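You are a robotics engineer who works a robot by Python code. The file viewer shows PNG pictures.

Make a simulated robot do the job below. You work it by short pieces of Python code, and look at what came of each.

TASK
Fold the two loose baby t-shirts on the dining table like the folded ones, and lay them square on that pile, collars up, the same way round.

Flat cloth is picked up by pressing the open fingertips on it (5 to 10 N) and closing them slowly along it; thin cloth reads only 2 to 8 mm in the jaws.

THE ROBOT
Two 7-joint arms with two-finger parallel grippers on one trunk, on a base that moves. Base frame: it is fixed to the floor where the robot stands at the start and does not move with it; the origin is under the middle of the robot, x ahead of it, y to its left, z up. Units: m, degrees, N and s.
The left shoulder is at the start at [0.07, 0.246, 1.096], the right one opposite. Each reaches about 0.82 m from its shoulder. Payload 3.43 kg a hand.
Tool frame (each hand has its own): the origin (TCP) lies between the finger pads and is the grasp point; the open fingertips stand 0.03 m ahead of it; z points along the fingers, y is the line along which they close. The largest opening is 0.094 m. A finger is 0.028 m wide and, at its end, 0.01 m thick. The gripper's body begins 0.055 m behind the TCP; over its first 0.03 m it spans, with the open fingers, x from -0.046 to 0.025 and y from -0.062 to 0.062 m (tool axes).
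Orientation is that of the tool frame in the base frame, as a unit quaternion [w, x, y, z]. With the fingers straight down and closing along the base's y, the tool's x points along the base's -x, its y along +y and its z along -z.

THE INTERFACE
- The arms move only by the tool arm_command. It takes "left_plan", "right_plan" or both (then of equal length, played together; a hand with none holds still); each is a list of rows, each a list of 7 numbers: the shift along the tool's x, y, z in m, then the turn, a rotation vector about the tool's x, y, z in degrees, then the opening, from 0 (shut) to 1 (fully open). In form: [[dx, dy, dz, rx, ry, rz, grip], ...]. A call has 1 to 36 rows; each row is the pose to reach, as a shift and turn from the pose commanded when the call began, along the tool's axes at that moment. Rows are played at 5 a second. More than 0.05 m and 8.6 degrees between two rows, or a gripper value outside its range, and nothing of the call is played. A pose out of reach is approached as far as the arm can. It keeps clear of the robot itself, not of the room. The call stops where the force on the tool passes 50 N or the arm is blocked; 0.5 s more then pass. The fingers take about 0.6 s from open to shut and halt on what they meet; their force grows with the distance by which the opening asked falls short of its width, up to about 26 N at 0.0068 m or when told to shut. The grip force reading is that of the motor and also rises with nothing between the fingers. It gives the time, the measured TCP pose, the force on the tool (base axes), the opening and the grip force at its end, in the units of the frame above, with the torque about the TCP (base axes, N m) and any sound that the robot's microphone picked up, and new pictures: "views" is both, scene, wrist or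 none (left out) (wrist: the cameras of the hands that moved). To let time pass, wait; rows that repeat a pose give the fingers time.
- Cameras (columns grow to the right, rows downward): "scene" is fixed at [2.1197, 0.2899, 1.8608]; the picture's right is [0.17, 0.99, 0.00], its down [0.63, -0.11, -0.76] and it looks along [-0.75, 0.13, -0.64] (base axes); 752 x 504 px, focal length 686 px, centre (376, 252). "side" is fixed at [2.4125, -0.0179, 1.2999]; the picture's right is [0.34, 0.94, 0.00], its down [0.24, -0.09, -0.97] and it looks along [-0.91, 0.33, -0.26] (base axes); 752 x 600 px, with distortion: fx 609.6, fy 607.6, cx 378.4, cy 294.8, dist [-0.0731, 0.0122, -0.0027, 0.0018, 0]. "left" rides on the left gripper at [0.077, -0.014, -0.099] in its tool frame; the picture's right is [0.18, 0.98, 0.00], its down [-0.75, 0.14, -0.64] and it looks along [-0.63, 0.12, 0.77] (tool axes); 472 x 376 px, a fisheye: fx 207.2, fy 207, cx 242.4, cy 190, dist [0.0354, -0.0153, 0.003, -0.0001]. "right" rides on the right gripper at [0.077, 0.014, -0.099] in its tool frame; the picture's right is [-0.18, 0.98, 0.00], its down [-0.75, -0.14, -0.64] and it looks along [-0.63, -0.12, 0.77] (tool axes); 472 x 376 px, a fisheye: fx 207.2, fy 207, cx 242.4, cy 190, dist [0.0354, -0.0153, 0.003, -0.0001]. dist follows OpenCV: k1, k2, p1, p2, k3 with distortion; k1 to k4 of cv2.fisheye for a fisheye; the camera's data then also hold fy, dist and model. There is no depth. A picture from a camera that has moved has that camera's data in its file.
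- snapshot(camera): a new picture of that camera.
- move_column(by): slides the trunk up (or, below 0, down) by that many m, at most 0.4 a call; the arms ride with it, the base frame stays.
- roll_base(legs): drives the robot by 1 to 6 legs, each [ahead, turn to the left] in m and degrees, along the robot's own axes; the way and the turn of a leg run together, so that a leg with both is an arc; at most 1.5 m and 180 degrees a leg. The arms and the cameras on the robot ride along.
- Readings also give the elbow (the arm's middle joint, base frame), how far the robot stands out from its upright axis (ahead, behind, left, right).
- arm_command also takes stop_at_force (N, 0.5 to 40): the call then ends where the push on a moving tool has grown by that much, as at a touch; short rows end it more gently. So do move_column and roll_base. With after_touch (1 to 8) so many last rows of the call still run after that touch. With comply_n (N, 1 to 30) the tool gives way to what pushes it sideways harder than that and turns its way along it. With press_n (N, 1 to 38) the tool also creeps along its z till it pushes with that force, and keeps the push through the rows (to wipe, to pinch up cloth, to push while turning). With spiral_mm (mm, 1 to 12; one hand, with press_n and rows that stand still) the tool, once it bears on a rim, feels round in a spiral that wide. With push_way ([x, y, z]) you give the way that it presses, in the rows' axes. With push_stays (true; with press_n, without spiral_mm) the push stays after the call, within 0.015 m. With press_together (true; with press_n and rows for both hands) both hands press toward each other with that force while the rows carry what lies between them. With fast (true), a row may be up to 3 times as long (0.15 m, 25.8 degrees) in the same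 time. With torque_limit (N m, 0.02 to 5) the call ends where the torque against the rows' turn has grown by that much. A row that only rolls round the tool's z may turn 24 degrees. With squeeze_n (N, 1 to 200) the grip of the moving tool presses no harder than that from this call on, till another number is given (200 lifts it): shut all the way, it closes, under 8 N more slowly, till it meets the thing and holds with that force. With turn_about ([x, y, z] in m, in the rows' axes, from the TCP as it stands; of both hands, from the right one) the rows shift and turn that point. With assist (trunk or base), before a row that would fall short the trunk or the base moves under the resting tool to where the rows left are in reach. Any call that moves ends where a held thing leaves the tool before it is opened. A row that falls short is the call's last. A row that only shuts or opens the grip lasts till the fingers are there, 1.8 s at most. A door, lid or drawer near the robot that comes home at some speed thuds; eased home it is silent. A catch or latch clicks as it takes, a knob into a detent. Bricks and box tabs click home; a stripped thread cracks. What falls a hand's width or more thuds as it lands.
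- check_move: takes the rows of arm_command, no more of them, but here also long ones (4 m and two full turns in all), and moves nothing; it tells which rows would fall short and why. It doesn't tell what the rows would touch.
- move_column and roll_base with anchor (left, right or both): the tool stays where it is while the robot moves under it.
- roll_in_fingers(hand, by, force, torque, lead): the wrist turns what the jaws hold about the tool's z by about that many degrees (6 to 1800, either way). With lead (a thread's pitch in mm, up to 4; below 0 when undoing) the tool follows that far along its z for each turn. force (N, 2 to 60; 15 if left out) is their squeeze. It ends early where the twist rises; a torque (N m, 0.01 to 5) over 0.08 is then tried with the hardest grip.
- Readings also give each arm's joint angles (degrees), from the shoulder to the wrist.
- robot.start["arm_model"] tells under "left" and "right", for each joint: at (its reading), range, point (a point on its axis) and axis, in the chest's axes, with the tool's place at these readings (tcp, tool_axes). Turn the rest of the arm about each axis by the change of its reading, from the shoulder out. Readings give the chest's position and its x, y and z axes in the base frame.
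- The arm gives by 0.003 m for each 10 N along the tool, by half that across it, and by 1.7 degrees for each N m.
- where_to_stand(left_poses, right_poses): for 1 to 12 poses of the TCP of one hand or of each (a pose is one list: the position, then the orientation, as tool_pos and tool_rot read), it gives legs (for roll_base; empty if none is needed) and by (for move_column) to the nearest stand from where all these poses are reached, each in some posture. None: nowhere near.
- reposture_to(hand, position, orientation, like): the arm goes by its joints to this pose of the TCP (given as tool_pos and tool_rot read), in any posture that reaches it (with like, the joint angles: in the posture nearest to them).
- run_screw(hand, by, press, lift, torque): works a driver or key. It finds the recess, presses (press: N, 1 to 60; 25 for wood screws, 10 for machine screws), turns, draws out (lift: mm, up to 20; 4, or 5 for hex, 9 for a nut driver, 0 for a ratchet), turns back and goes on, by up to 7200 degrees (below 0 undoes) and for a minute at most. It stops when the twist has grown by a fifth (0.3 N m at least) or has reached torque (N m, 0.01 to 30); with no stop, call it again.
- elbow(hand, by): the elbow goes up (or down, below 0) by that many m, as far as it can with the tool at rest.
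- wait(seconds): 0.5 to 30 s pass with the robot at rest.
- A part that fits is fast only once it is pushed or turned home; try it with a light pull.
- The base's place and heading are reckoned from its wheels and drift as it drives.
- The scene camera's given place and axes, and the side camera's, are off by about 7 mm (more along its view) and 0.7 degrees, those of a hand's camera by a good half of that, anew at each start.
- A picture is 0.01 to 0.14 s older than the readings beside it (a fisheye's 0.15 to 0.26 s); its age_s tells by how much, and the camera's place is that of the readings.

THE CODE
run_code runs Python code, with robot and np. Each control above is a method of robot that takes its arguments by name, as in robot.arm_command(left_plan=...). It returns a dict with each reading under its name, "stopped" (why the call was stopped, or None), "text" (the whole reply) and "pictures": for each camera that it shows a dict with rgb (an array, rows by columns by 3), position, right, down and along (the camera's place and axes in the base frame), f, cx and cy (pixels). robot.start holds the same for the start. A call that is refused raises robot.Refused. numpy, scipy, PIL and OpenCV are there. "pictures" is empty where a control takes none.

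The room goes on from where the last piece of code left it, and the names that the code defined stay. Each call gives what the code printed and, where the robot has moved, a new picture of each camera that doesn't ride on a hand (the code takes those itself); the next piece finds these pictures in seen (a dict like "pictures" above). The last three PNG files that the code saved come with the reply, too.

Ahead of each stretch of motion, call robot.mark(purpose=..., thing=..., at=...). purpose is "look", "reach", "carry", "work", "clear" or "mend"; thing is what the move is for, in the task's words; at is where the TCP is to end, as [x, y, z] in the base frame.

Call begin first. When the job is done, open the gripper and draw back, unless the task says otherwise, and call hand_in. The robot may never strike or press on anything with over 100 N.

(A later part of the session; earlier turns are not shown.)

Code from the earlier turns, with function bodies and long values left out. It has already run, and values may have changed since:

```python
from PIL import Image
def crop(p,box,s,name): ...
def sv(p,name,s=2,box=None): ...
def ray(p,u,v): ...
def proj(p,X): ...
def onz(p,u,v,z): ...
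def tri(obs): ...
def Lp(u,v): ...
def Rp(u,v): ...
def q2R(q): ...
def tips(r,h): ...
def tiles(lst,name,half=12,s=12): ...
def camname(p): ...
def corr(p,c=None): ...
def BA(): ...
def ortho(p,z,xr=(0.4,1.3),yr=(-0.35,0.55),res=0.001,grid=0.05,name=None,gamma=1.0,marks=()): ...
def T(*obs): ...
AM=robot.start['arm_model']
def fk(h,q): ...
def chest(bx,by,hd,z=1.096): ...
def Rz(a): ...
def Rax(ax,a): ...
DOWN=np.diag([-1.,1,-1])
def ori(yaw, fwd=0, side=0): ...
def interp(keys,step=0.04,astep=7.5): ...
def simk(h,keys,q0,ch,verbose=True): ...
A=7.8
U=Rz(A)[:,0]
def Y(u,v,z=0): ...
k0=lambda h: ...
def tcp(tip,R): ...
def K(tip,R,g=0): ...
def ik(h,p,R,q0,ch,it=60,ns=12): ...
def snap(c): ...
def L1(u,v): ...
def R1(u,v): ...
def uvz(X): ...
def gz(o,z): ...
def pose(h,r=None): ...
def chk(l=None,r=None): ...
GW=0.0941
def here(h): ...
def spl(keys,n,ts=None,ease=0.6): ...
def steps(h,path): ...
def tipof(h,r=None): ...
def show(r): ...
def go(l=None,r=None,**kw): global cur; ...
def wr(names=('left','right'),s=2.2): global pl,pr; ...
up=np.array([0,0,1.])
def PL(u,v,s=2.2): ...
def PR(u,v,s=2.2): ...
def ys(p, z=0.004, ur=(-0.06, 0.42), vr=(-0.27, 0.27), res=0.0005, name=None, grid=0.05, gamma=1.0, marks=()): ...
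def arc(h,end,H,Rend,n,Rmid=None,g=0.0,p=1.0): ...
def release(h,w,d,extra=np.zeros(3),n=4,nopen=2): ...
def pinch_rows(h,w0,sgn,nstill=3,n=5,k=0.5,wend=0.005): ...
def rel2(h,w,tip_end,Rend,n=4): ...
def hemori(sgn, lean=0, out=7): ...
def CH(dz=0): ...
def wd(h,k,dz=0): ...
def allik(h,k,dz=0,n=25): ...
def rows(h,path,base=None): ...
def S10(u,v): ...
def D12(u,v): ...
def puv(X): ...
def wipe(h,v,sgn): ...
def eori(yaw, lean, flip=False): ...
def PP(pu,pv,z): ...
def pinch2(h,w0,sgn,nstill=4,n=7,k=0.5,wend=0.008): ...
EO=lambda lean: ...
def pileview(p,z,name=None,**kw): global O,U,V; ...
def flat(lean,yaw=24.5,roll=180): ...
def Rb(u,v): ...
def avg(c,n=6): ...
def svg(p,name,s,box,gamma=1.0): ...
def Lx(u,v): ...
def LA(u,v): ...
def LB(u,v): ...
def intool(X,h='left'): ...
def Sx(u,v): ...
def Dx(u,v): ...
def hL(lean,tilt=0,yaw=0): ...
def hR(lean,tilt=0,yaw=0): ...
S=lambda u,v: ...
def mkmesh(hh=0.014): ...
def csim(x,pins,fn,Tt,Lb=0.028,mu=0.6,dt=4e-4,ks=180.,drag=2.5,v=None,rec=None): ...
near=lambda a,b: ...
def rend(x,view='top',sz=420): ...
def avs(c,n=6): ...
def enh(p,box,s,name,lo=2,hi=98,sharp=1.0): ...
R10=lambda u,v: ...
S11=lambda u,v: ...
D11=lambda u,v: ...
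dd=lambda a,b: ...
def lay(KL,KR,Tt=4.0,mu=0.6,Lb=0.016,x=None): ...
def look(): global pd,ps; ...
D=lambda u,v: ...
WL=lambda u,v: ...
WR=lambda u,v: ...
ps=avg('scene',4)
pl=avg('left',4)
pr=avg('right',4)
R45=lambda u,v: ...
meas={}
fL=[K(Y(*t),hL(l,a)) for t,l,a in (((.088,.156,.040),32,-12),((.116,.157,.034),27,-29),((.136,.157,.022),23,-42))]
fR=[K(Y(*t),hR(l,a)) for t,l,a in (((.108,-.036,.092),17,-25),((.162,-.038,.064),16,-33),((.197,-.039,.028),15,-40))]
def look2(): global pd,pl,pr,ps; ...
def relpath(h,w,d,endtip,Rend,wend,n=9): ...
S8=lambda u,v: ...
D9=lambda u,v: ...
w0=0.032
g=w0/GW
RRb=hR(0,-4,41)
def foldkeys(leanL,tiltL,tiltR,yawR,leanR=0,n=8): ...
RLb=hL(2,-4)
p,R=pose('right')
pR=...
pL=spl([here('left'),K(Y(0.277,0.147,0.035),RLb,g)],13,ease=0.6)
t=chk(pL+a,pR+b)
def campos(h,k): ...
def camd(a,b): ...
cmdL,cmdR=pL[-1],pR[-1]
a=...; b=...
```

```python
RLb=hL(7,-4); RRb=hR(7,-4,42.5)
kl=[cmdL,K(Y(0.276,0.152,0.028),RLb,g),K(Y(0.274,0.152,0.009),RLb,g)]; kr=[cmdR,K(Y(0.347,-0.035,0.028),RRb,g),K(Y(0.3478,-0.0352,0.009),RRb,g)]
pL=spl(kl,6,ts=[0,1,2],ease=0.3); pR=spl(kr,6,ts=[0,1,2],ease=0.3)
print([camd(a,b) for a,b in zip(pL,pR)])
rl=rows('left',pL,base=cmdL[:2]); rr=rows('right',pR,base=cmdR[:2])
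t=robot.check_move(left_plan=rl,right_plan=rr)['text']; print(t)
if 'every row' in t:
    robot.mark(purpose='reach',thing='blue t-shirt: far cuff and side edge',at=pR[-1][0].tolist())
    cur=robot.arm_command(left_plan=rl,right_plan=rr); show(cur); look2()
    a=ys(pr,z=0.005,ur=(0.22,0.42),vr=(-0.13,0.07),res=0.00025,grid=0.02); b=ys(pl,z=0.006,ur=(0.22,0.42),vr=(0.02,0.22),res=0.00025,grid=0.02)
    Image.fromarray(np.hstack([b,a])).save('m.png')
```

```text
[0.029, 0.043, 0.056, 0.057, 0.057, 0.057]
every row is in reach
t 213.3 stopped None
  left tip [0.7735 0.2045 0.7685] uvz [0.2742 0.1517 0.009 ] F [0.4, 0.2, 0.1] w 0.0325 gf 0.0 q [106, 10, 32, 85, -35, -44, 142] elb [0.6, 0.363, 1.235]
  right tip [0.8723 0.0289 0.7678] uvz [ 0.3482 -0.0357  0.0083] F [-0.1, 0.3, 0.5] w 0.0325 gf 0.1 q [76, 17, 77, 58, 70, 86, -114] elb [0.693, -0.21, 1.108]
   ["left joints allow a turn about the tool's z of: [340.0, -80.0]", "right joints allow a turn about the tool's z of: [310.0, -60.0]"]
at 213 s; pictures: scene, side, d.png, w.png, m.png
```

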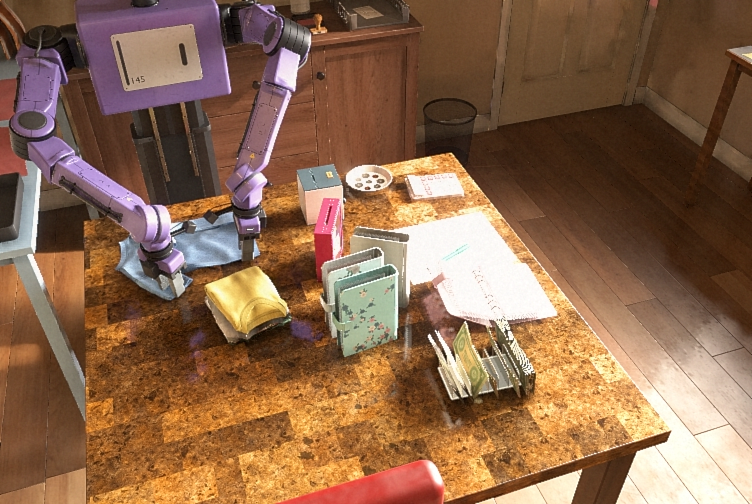

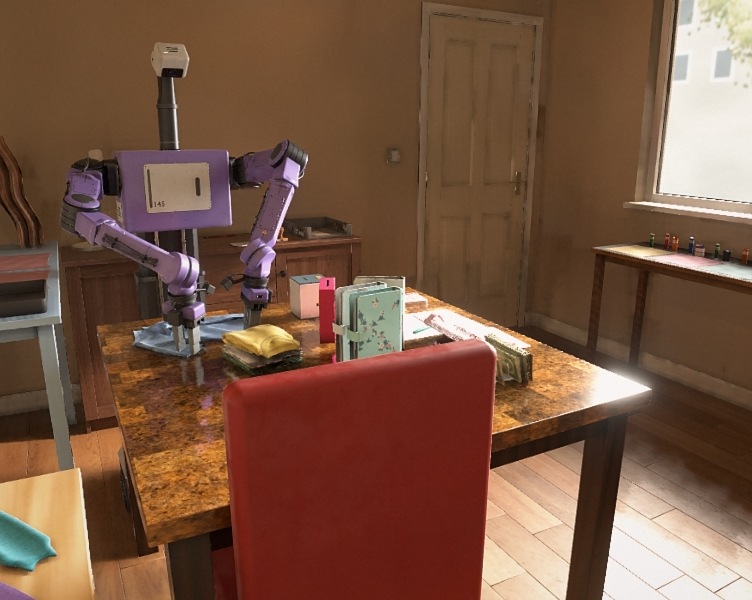

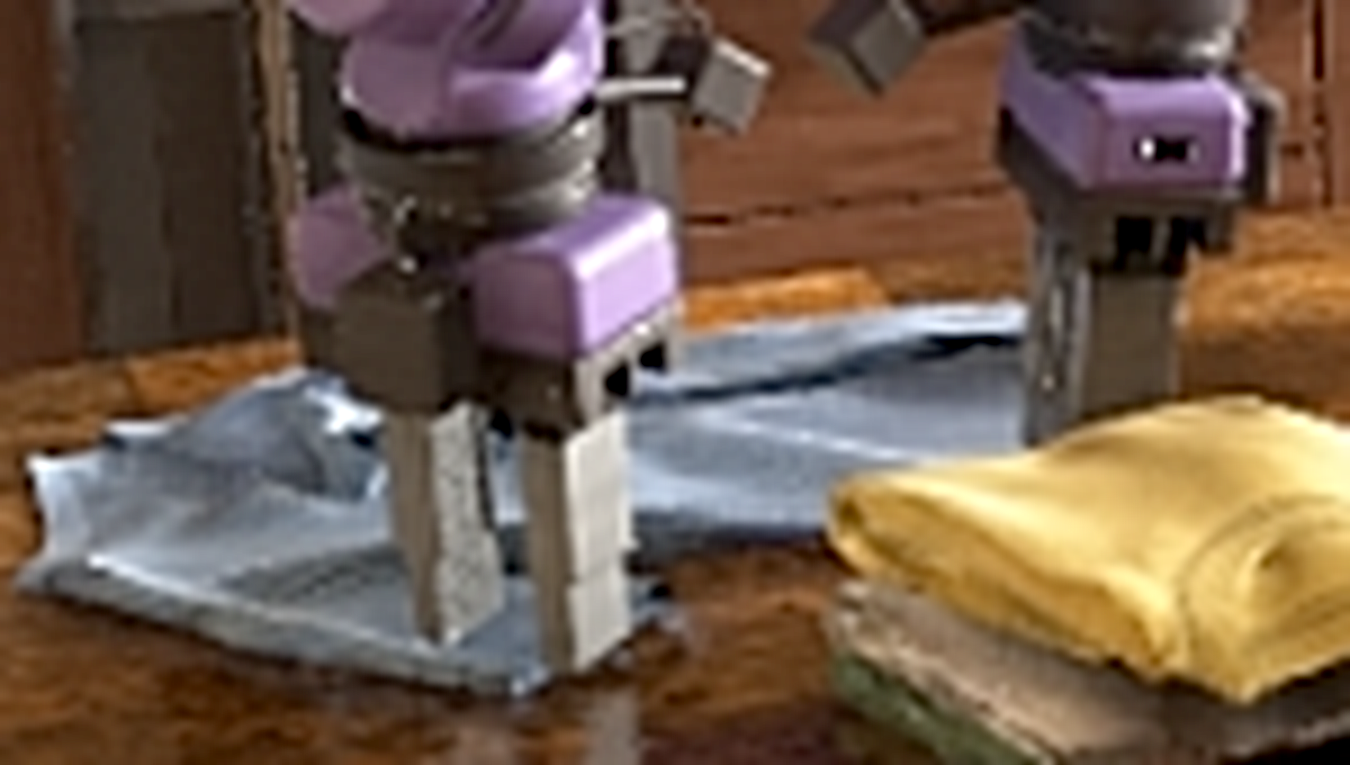

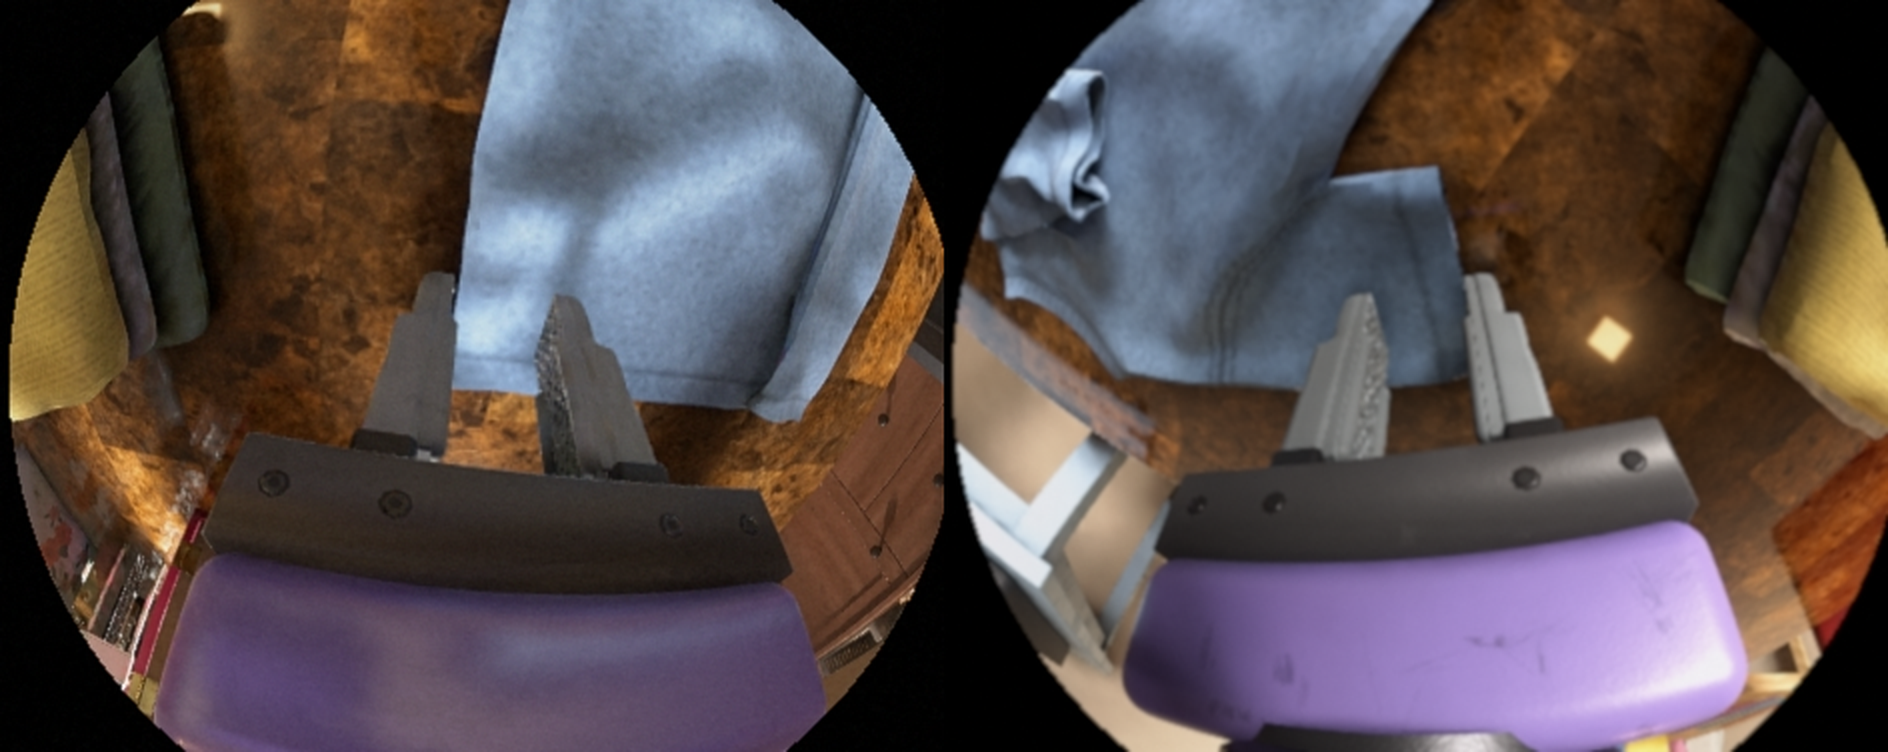

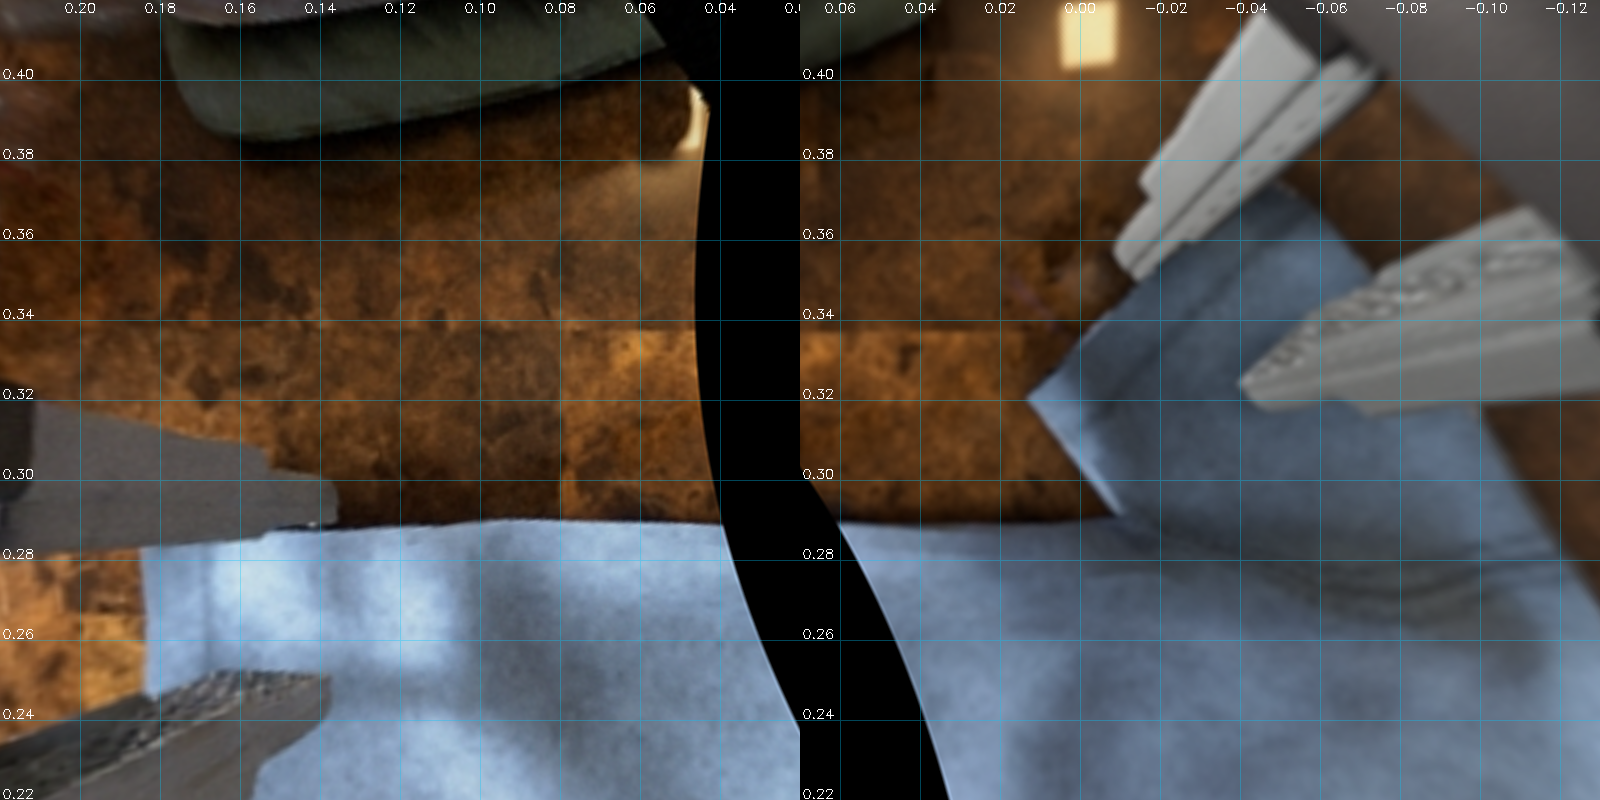

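```python
print(pose('left')[1][:,1]@U,pose('right')[1][:,1]@U)
pL=pinch_rows('left',w0,+1); pR=pinch_rows('right',w0,-1)
print([camd(a,b) for a,b in zip(pL,pR)])
robot.mark(purpose='work',thing='blue t-shirt: pinch far cuff and side edge',at=pR[-1][0].tolist())
go(pL,pR,press_n=6.5); look2()
```

```text
-0.9975902542126367 0.737575115376062
[0.056, 0.056, 0.056, 0.057, 0.059, 0.061, 0.063, 0.066, 0.066, 0.066]
t 220.3 stopped None
  left tip [0.7598 0.2012 0.7629] uvz [0.2601 0.1503 0.0034] F [1.2, 0.0, 6.4] w 0.0042 gf 8.7 q [107, 9, 30, 88, -36, -40, 142] elb [0.6, 0.359, 1.239]
  right tip [0.8629 0.0186 0.7648] uvz [ 0.3374 -0.0446  0.0053] F [0.5, 0.6, 6.3] w 0.0028 gf 5.9 q [76, 20, 77, 63, 69, 85, -112] elb [0.693, -0.225, 1.108]
   ["left joints allow a turn about the tool's z of: [340.0, -80.0]", "right joints allow a turn about the tool's z of: [320.0, -60.0]"]
at 220 s; pictures: scene, side, s.png, d.png, w.png
```

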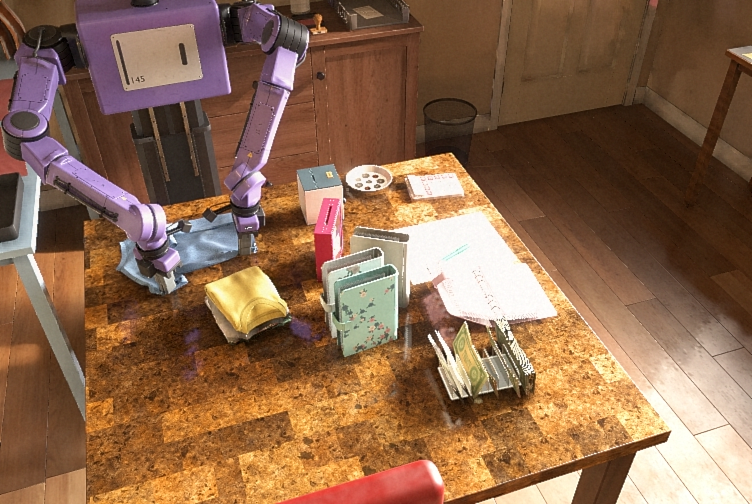

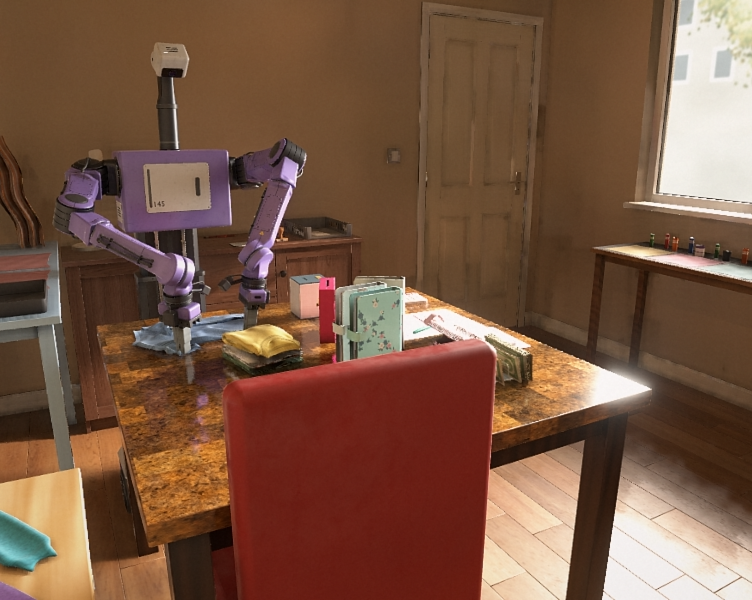

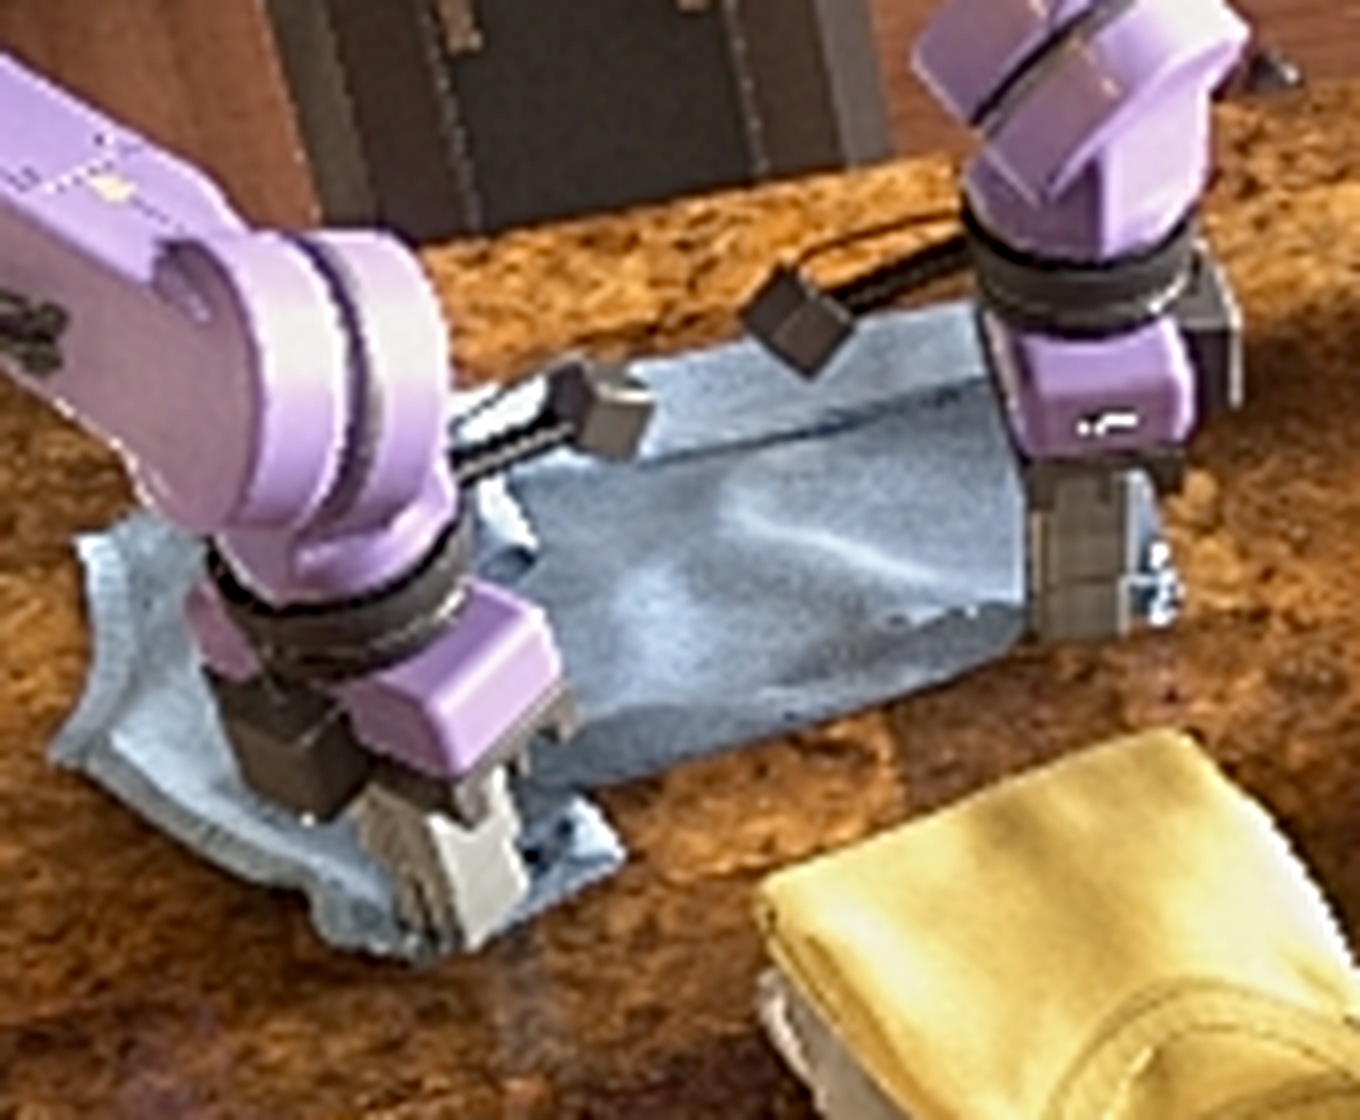

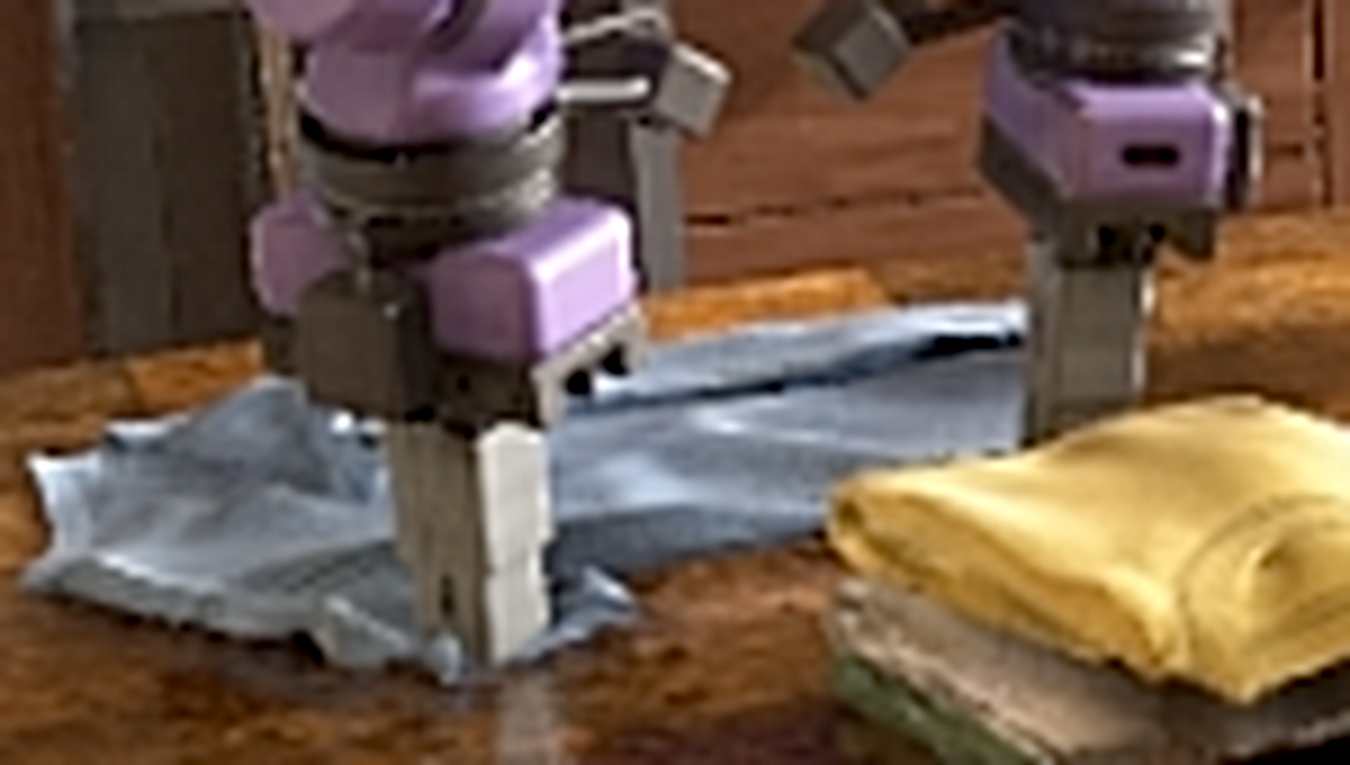

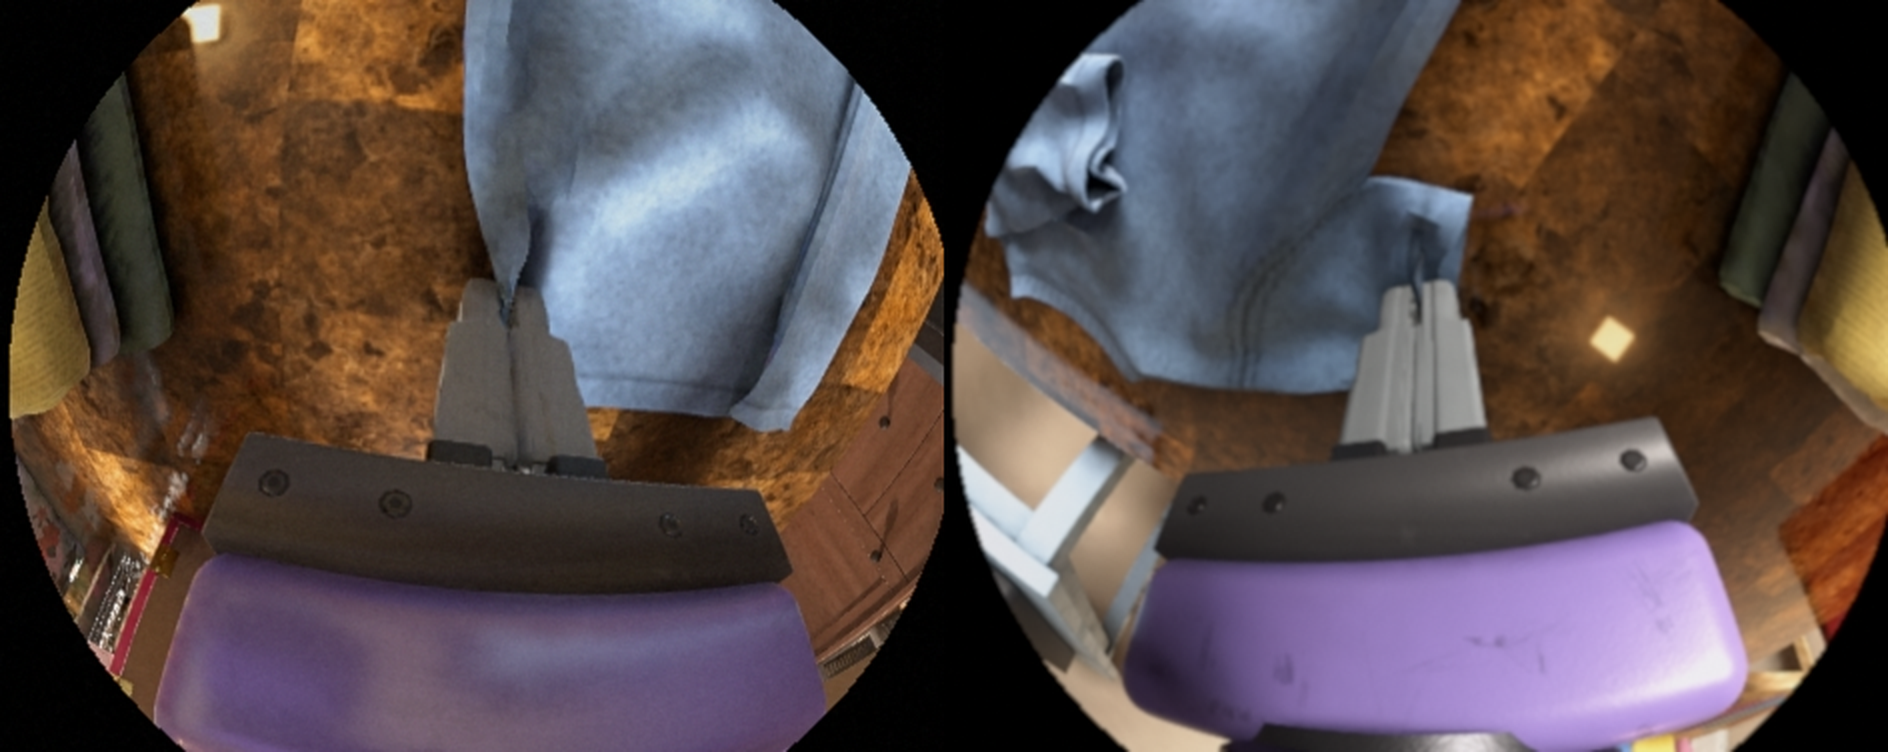

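```python
pL=arc('left',Y(0.209,0.151,0.02),0.02,hL(20,45),20,Rmid=hL(16,20)); pR=arc('right',Y(0.163,-0.051,0.031),0.062,hR(11,45,-32),20,Rmid=hR(12,20,5))
print(steps('left',pL),steps('right',pR),min(camd(a,b) for a,b in zip(pL,pR)),[camd(a,b) for a,b in zip(pL,pR)])
print([round(float(np.linalg.norm(a[0]+.03*a[1][:,2]-b[0]-.03*b[1][:,2])),3) for a,b in zip(pL,pR)])
t=chk(pL,pR)
if 'every row' in t and min(camd(a,b) for a,b in zip(pL,pR))>0.058:
    robot.mark(purpose='work',thing='blue t-shirt: fold the second side and sleeve in',at=pR[-1][0].tolist())
    go(pL,pR); look2()
```

```text
(np.float64(0.008), np.float64(3.8)) (np.float64(0.023), np.float64(6.7)) 0.068 [0.068, 0.071, 0.075, 0.08, 0.085, 0.09, 0.096, 0.102, 0.108, 0.114, 0.109, 0.103, 0.097, 0.092, 0.086, 0.082, 0.078, 0.075, 0.072, 0.07]
[0.21, 0.21, 0.209, 0.209, 0.208, 0.208, 0.207, 0.206, 0.205, 0.205, 0.205, 0.206, 0.206, 0.207, 0.207, 0.208, 0.208, 0.208, 0.208, 0.207]
every row is in reach
t 225.7 stopped None
  left tip [0.7091 0.1956 0.7766] uvz [0.2091 0.1516 0.0171] F [2.5, 1.0, -0.3] w 0.0038 gf 7.8 q [109, -2, 12, 124, -31, 69, 72] elb [0.607, 0.316, 1.249]
  right tip [ 0.6903 -0.0123  0.7874] uvz [ 0.1623 -0.0518  0.0279] F [1.1, -0.6, 0.3] w 0.0028 gf 5.0 q [68, 27, 59, 124, -32, 127, 7] elb [0.671, -0.268, 1.066]
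   ["left joints allow a turn about the tool's z of: [40.0, -230.0]", "right joints allow a turn about the tool's z of: [210.0, -230.0]"]
at 226 s; pictures: scene, side, s.png, d.png, w.png
```

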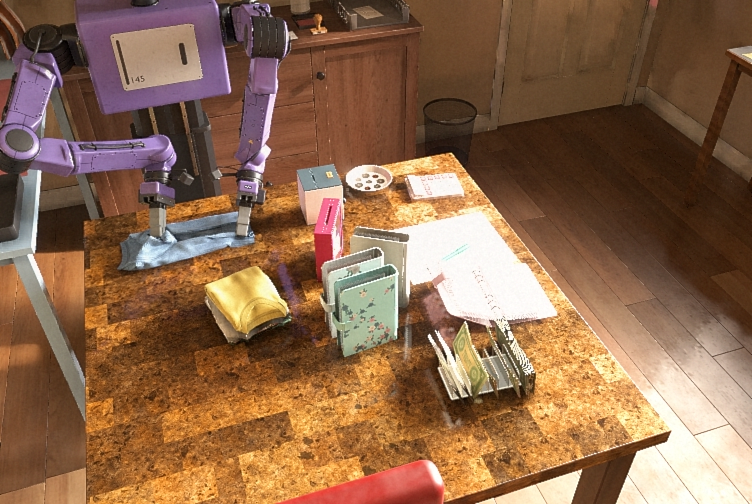

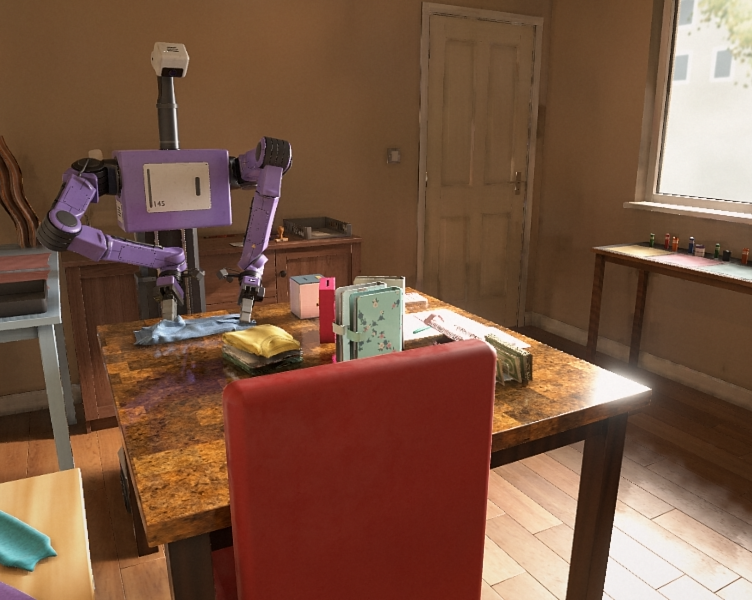

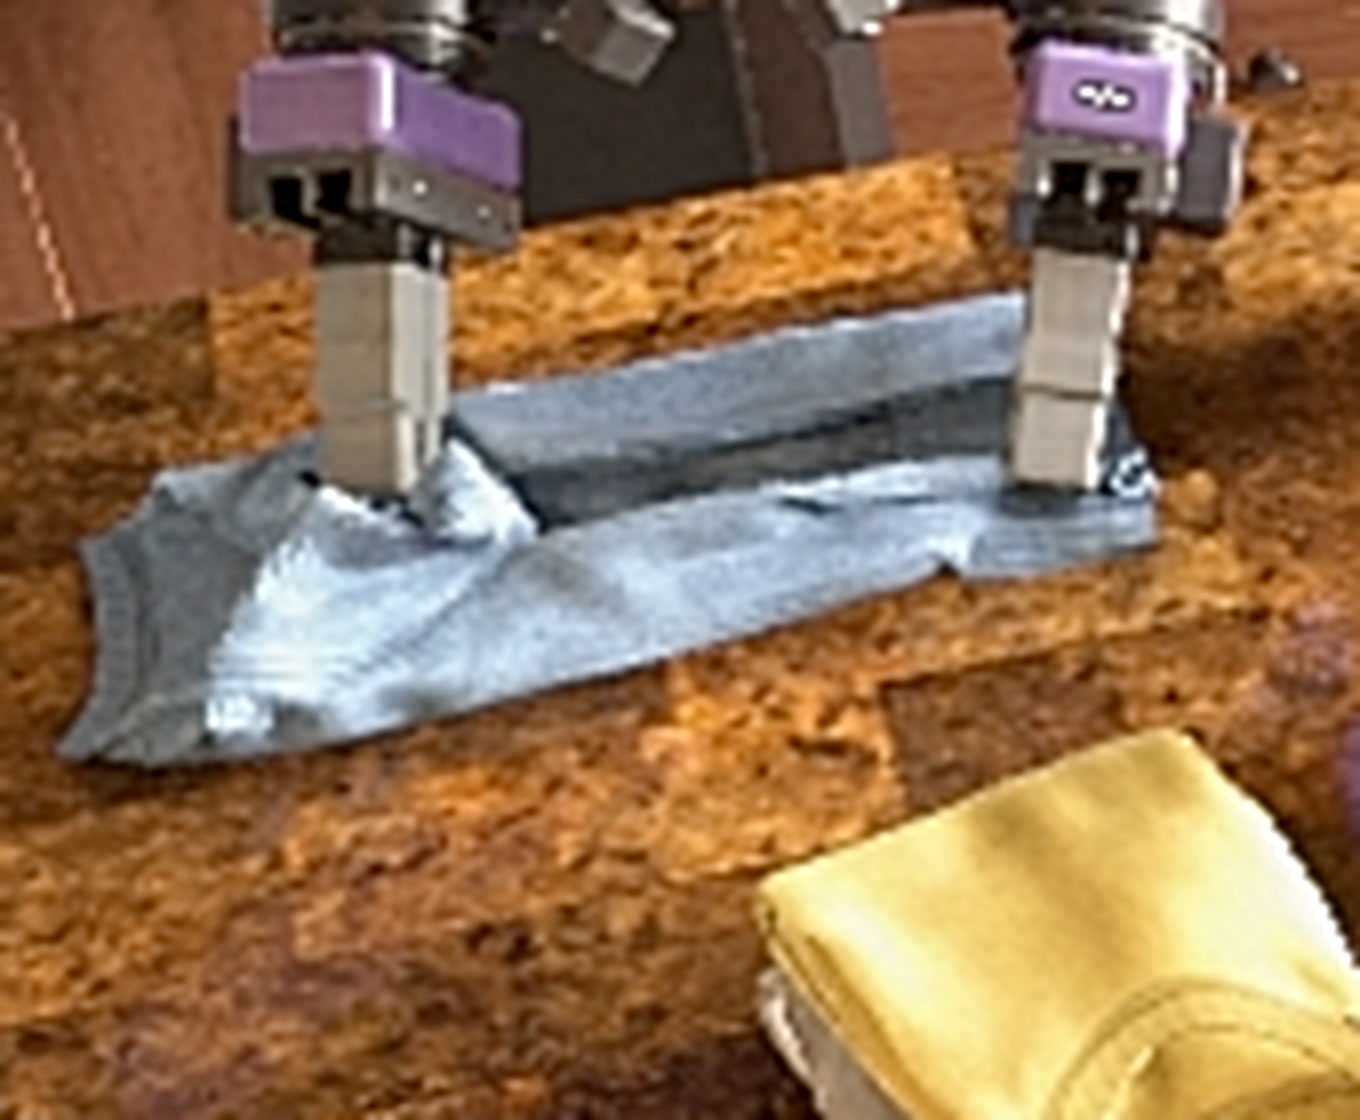

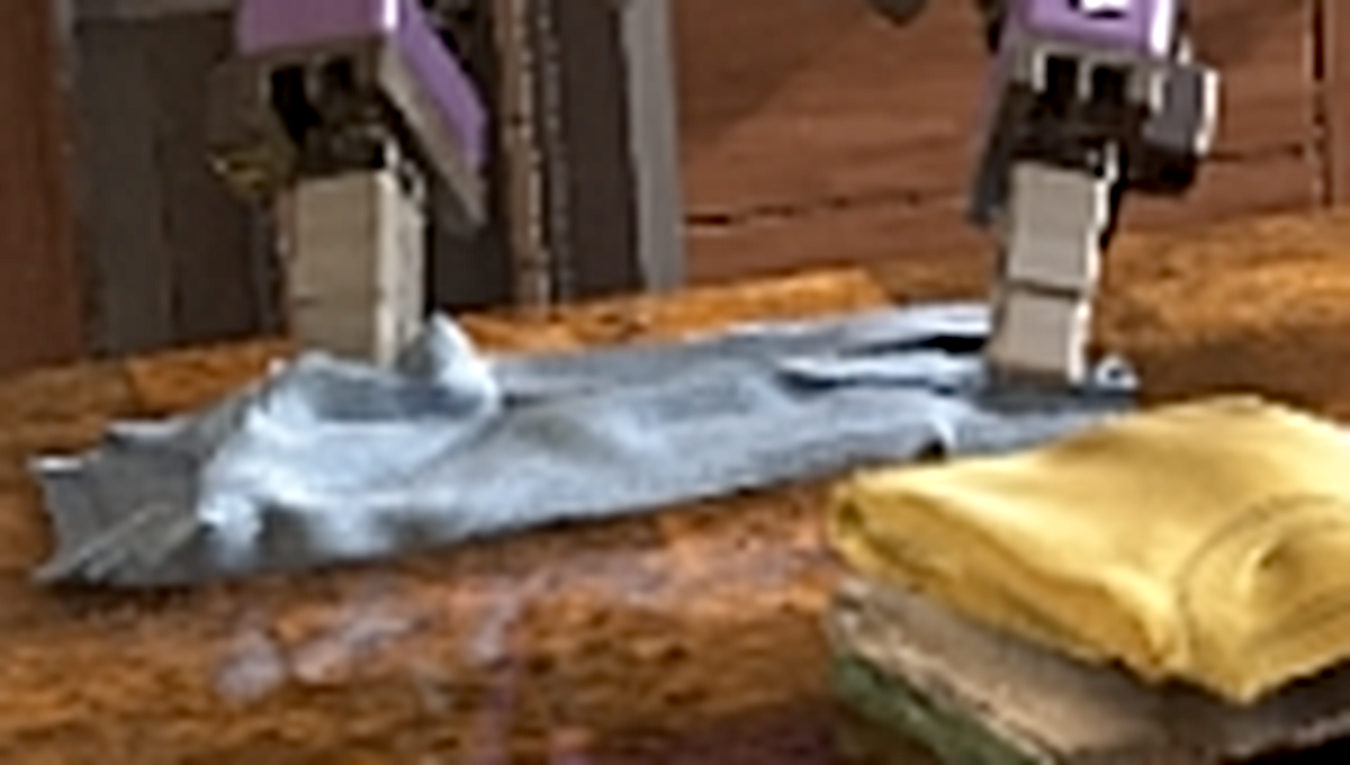

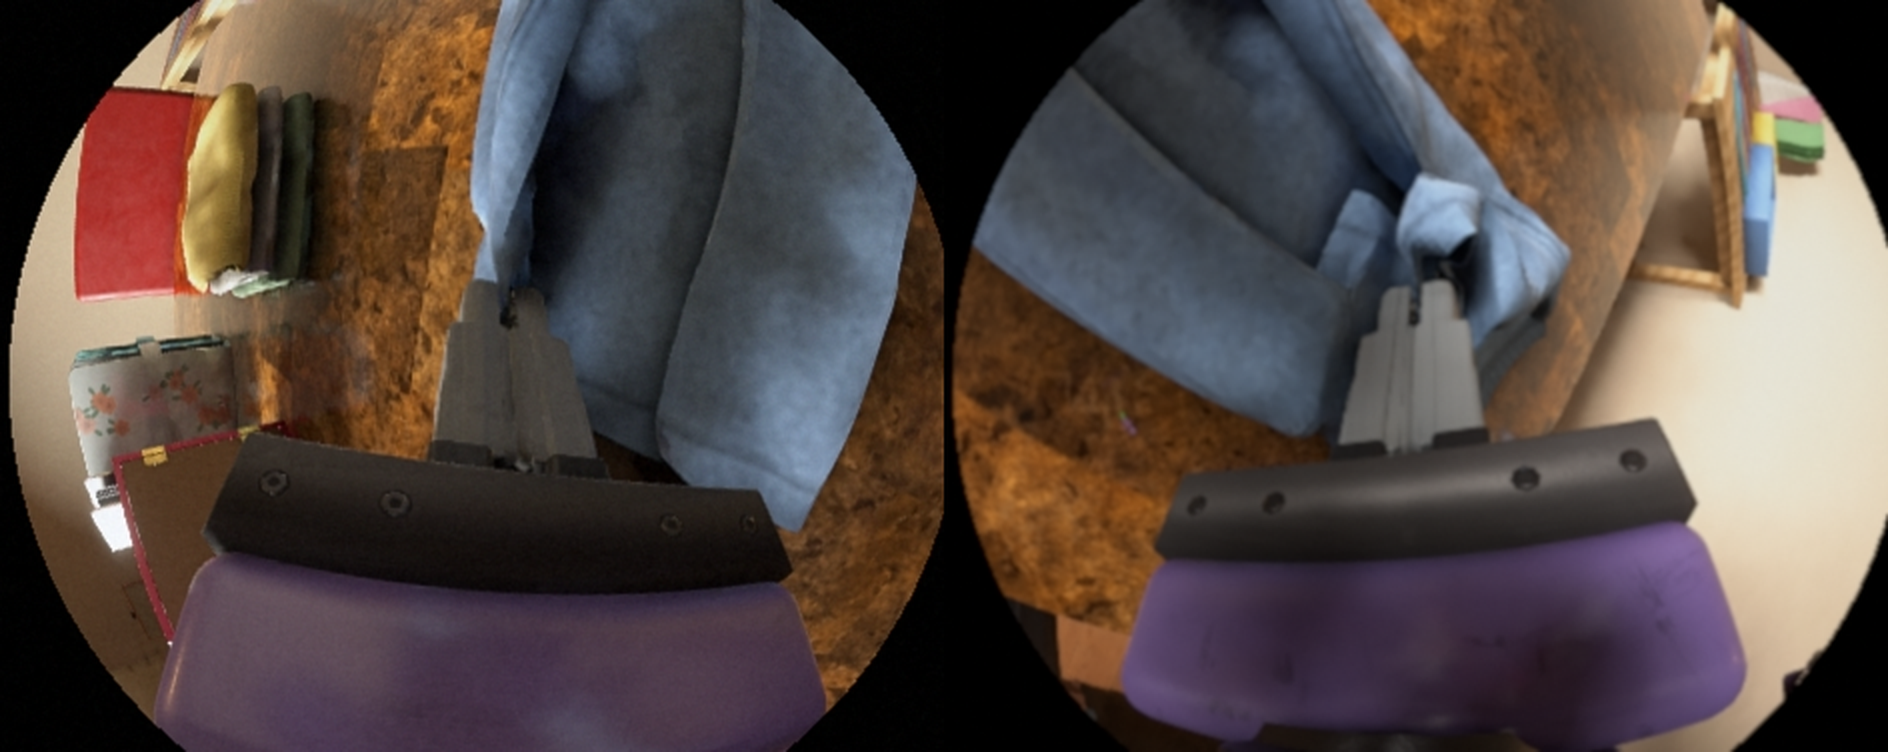

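```python
a=ys(ps,z=0.008,ur=(0.03,0.30),vr=(-0.2,0.22),res=0.0004,grid=0.025)
Image.fromarray(a).save('m.png')
for n,o in {'kink':(S8(950,565),D9(935,450)),'collarB':(S8(52,752),D9(32,578)),'collarA':(S8(78,543),D9(28,463)),'shfoldA':(S8(158,473),D9(105,430)),'shB':(S8(205,725),D9(200,515)),'cuffBbot':(S8(450,437),D9(435,315)),'hemBtop':(S8(1135,450),D9(1110,355))}.items():
    r=T(*o); meas[n]=uvz(r[0]); print(n,meas[n],r[1])
```

```text
kink [0.2177 0.1175 0.0052] [0.0002, 0.0002]
collarB [ 0.2207 -0.1572  0.006 ] [0.0012, 0.0012]
collarA [ 0.1231 -0.1455  0.0111] [0.0002, 0.0002]
shfoldA [ 0.0921 -0.1191  0.0096] [0.0003, 0.0003]
shB [ 0.2483 -0.1098  0.0266] [0.0001, 0.0001]
cuffBbot [ 0.166  -0.0244  0.0549] [0.0002, 0.0002]
hemBtop [0.2003 0.1816 0.0229] [0.0007, 0.0007]
at 226 s; pictures: m.png
```

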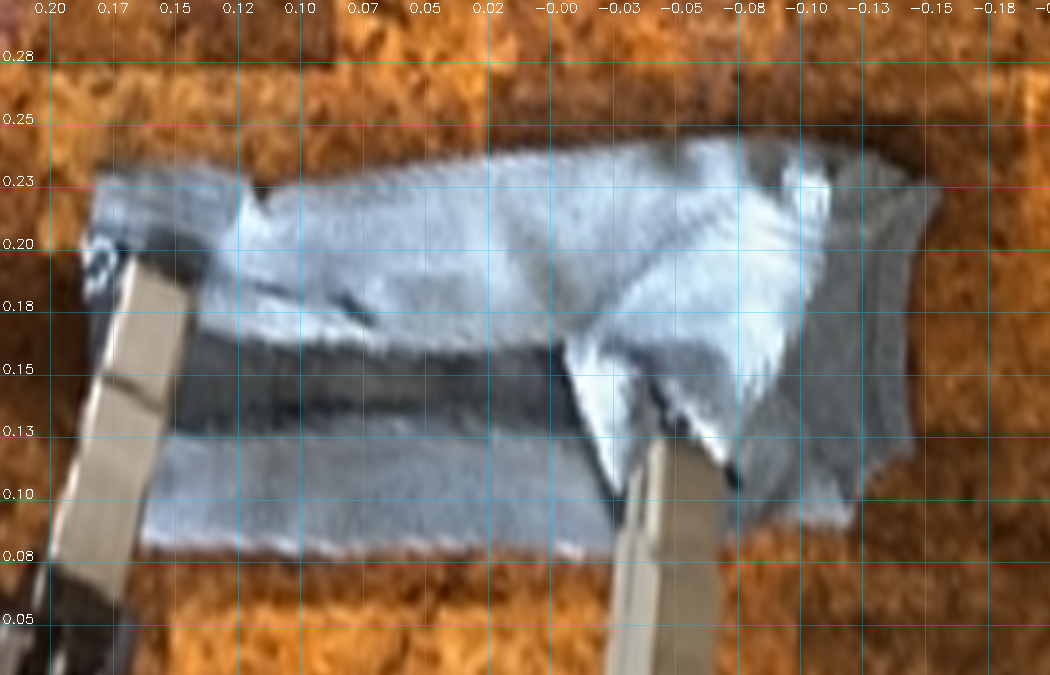

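```python
def NF(sgn,lean=0,out=5,yaw=0): return Rz(A+yaw)@Rax([1,0,0],lean)@Rax([0,1,0],sgn*out)@Rz(180 if sgn>0 else 0)@DOWN
def handpts(h,k):
    # rough spheres: fingers, body, wrist, camera and its arm
    p,R=k[0],k[1]; s=-1 if h=='left' else 1; w=max(k[2],0)*GW/2; out=[]
    for z in (0.02,-0.005,-0.03): out+=[((0,y,z),0.016) for y in (-w-0.008,w+0.008)]
    for y in (-0.04,0,0.04): out+=[((0,y,-0.078),0.03),((0,y,-0.1),0.03)]
    out+=[((-0.028,0,-0.078),0.024),((-0.028,0,-0.1),0.024),((0,0,-0.135),0.04),((0,0,-0.19),0.05),((0.085,s*0.015,-0.108),0.022),((0.055,s*0.01,-0.125),0.014)]
    return np.array([p+R@np.array(c) for c,r in out]),np.array([r for c,r in out])
def gap(a,b):
    P,r=handpts('left',a); Q,s=handpts('right',b)
    return round(float((np.linalg.norm(P[:,None]-Q[None],axis=2)-r[:,None]-s[None]).min()),3)
g=0.032/GW
def relk(h,d=0.03): p,R=pose(h); return (p-R[:,2]*d+up*0.004,R,0.02/GW)
for vtop,le in ((0.16,45),(0.19,45),(0.19,35),(0.21,40)):
    ve=vtop-0.15
    a=[relk('left'),K(Y(0.14,0.16,0.07),hL(8,20,-45),g),K(Y(0.112,0.167,0.06),NF(-1,-4),g),K(Y(0.112,0.167,0.06),NF(-1,-4),g),K(Y(0.112,0.155,0.005),NF(-1,-4)),K(Y(0.112,vtop,0.125),NF(-1,5)),K(Y(0.112,vtop-0.09,0.1),NF(-1,25)),K(Y(0.112,ve,0.03),NF(-1,le))]
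    b=[relk('right'),K(Y(0.15,-0.05,0.09),hR(3,15,-50),g),K(Y(0.2,0.05,0.08),NF(1,0),g),K(Y(0.208,0.167,0.05),NF(1,-4),g),K(Y(0.208,0.155,0.005),NF(1,-4)),K(Y(0.208,vtop,0.125),NF(1,5)),K(Y(0.208,vtop-0.09,0.1),NF(1,25)),K(Y(0.208,ve,0.03),NF(1,le))]
    print(vtop,le,[gap(x,y) for x,y in zip(a,b)]); chk(a,b)
```

```text
0.16 45 [0.031, 0.091, 0.057, 0.012, 0.011, 0.011, 0.011, 0.011]
left hand would fall short: row 8 (row 8: the arm would meet the robot's body; short by 0.01 m and 2.0 degrees; the last pose is in reach with the trunk moved by -0.2 m; with assist the robot looks for a place from which the rows are in reach)
0.19 45 [0.031, 0.091, 0.057, 0.012, 0.011, 0.011, 0.011, 0.011]
every row is in reach
0.19 35 [0.031, 0.091, 0.057, 0.012, 0.011, 0.011, 0.011, 0.011]
every row is in reach
0.21 40 [0.031, 0.091, 0.057, 0.012, 0.011, 0.011, 0.011, 0.011]
every row is in reach
at 226 s; pictures: scene, side
```

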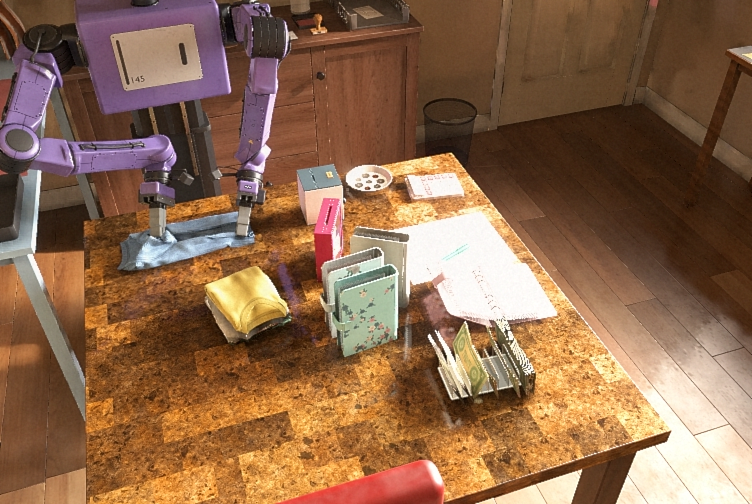

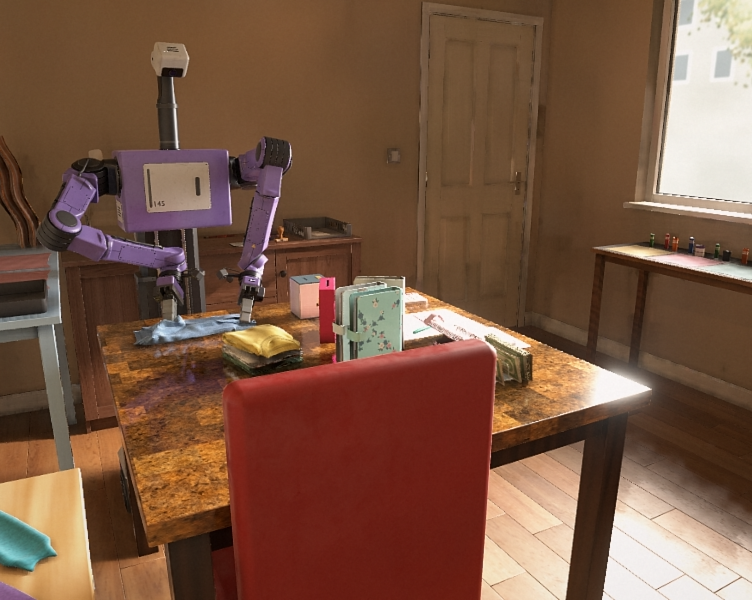

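```python
def relpath2(h,keys,n,ts):
    p,R=pose(h); g2=0.02/GW
    return [(p,R,g2*0.6),(p,R,g2),(p,R,g2)]+spl([(p,R,g2),relk(h,0.03)]+keys,n,ts=ts,ease=0.4)
pL=relpath2('left',[K(Y(0.15,0.163,0.062),hL(8,20,-42),g),K(Y(0.112,0.167,0.06),NF(-1,-4,6),g)],20,[0,0.55,2.0,3.5])
pR=relpath2('right',[K(Y(0.14,-0.04,0.085),hR(5,20,-58),g),K(Y(0.165,-0.03,0.09),NF(1,0,0),g)],20,[0,0.55,2.0,3.5])
print(steps('left',pL),steps('right',pR),min(gap(x,y) for x,y in zip(pL,pR)))
t=chk(pL,pR)
if 'every row' in t and max(steps('left',pL)[1],steps('right',pR)[1])<8.6:
    robot.mark(purpose='clear',thing='blue t-shirt: let go of the second side',at=pR[-1][0].tolist())
    go(pL,pR); look2()
```

```text
(np.float64(0.008), np.float64(7.8)) (np.float64(0.008), np.float64(6.5)) 0.027
every row is in reach
t 232.8 stopped None
  left tip [0.6106 0.1986 0.8196] uvz [0.112  0.168  0.0601] F [0.7, 0.4, 0.2] w 0.0329 gf 0.0 q [135, -6, 21, 133, 61, 11, -50] elb [0.552, 0.279, 1.365]
  right tip [0.6904 0.0099 0.8489] uvz [ 0.1654 -0.0299  0.0894] F [-0.1, 0.3, 0.5] w 0.0308 gf 0.0 q [42, 34, 117, 119, 5, 132, 24] elb [0.615, -0.309, 1.002]
   ["left joints allow a turn about the tool's z of: [150.0, -360.0]", "right joints allow a turn about the tool's z of: [180.0, -240.0]"]
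at 233 s; pictures: scene, side, s.png, d.png, w.png
```

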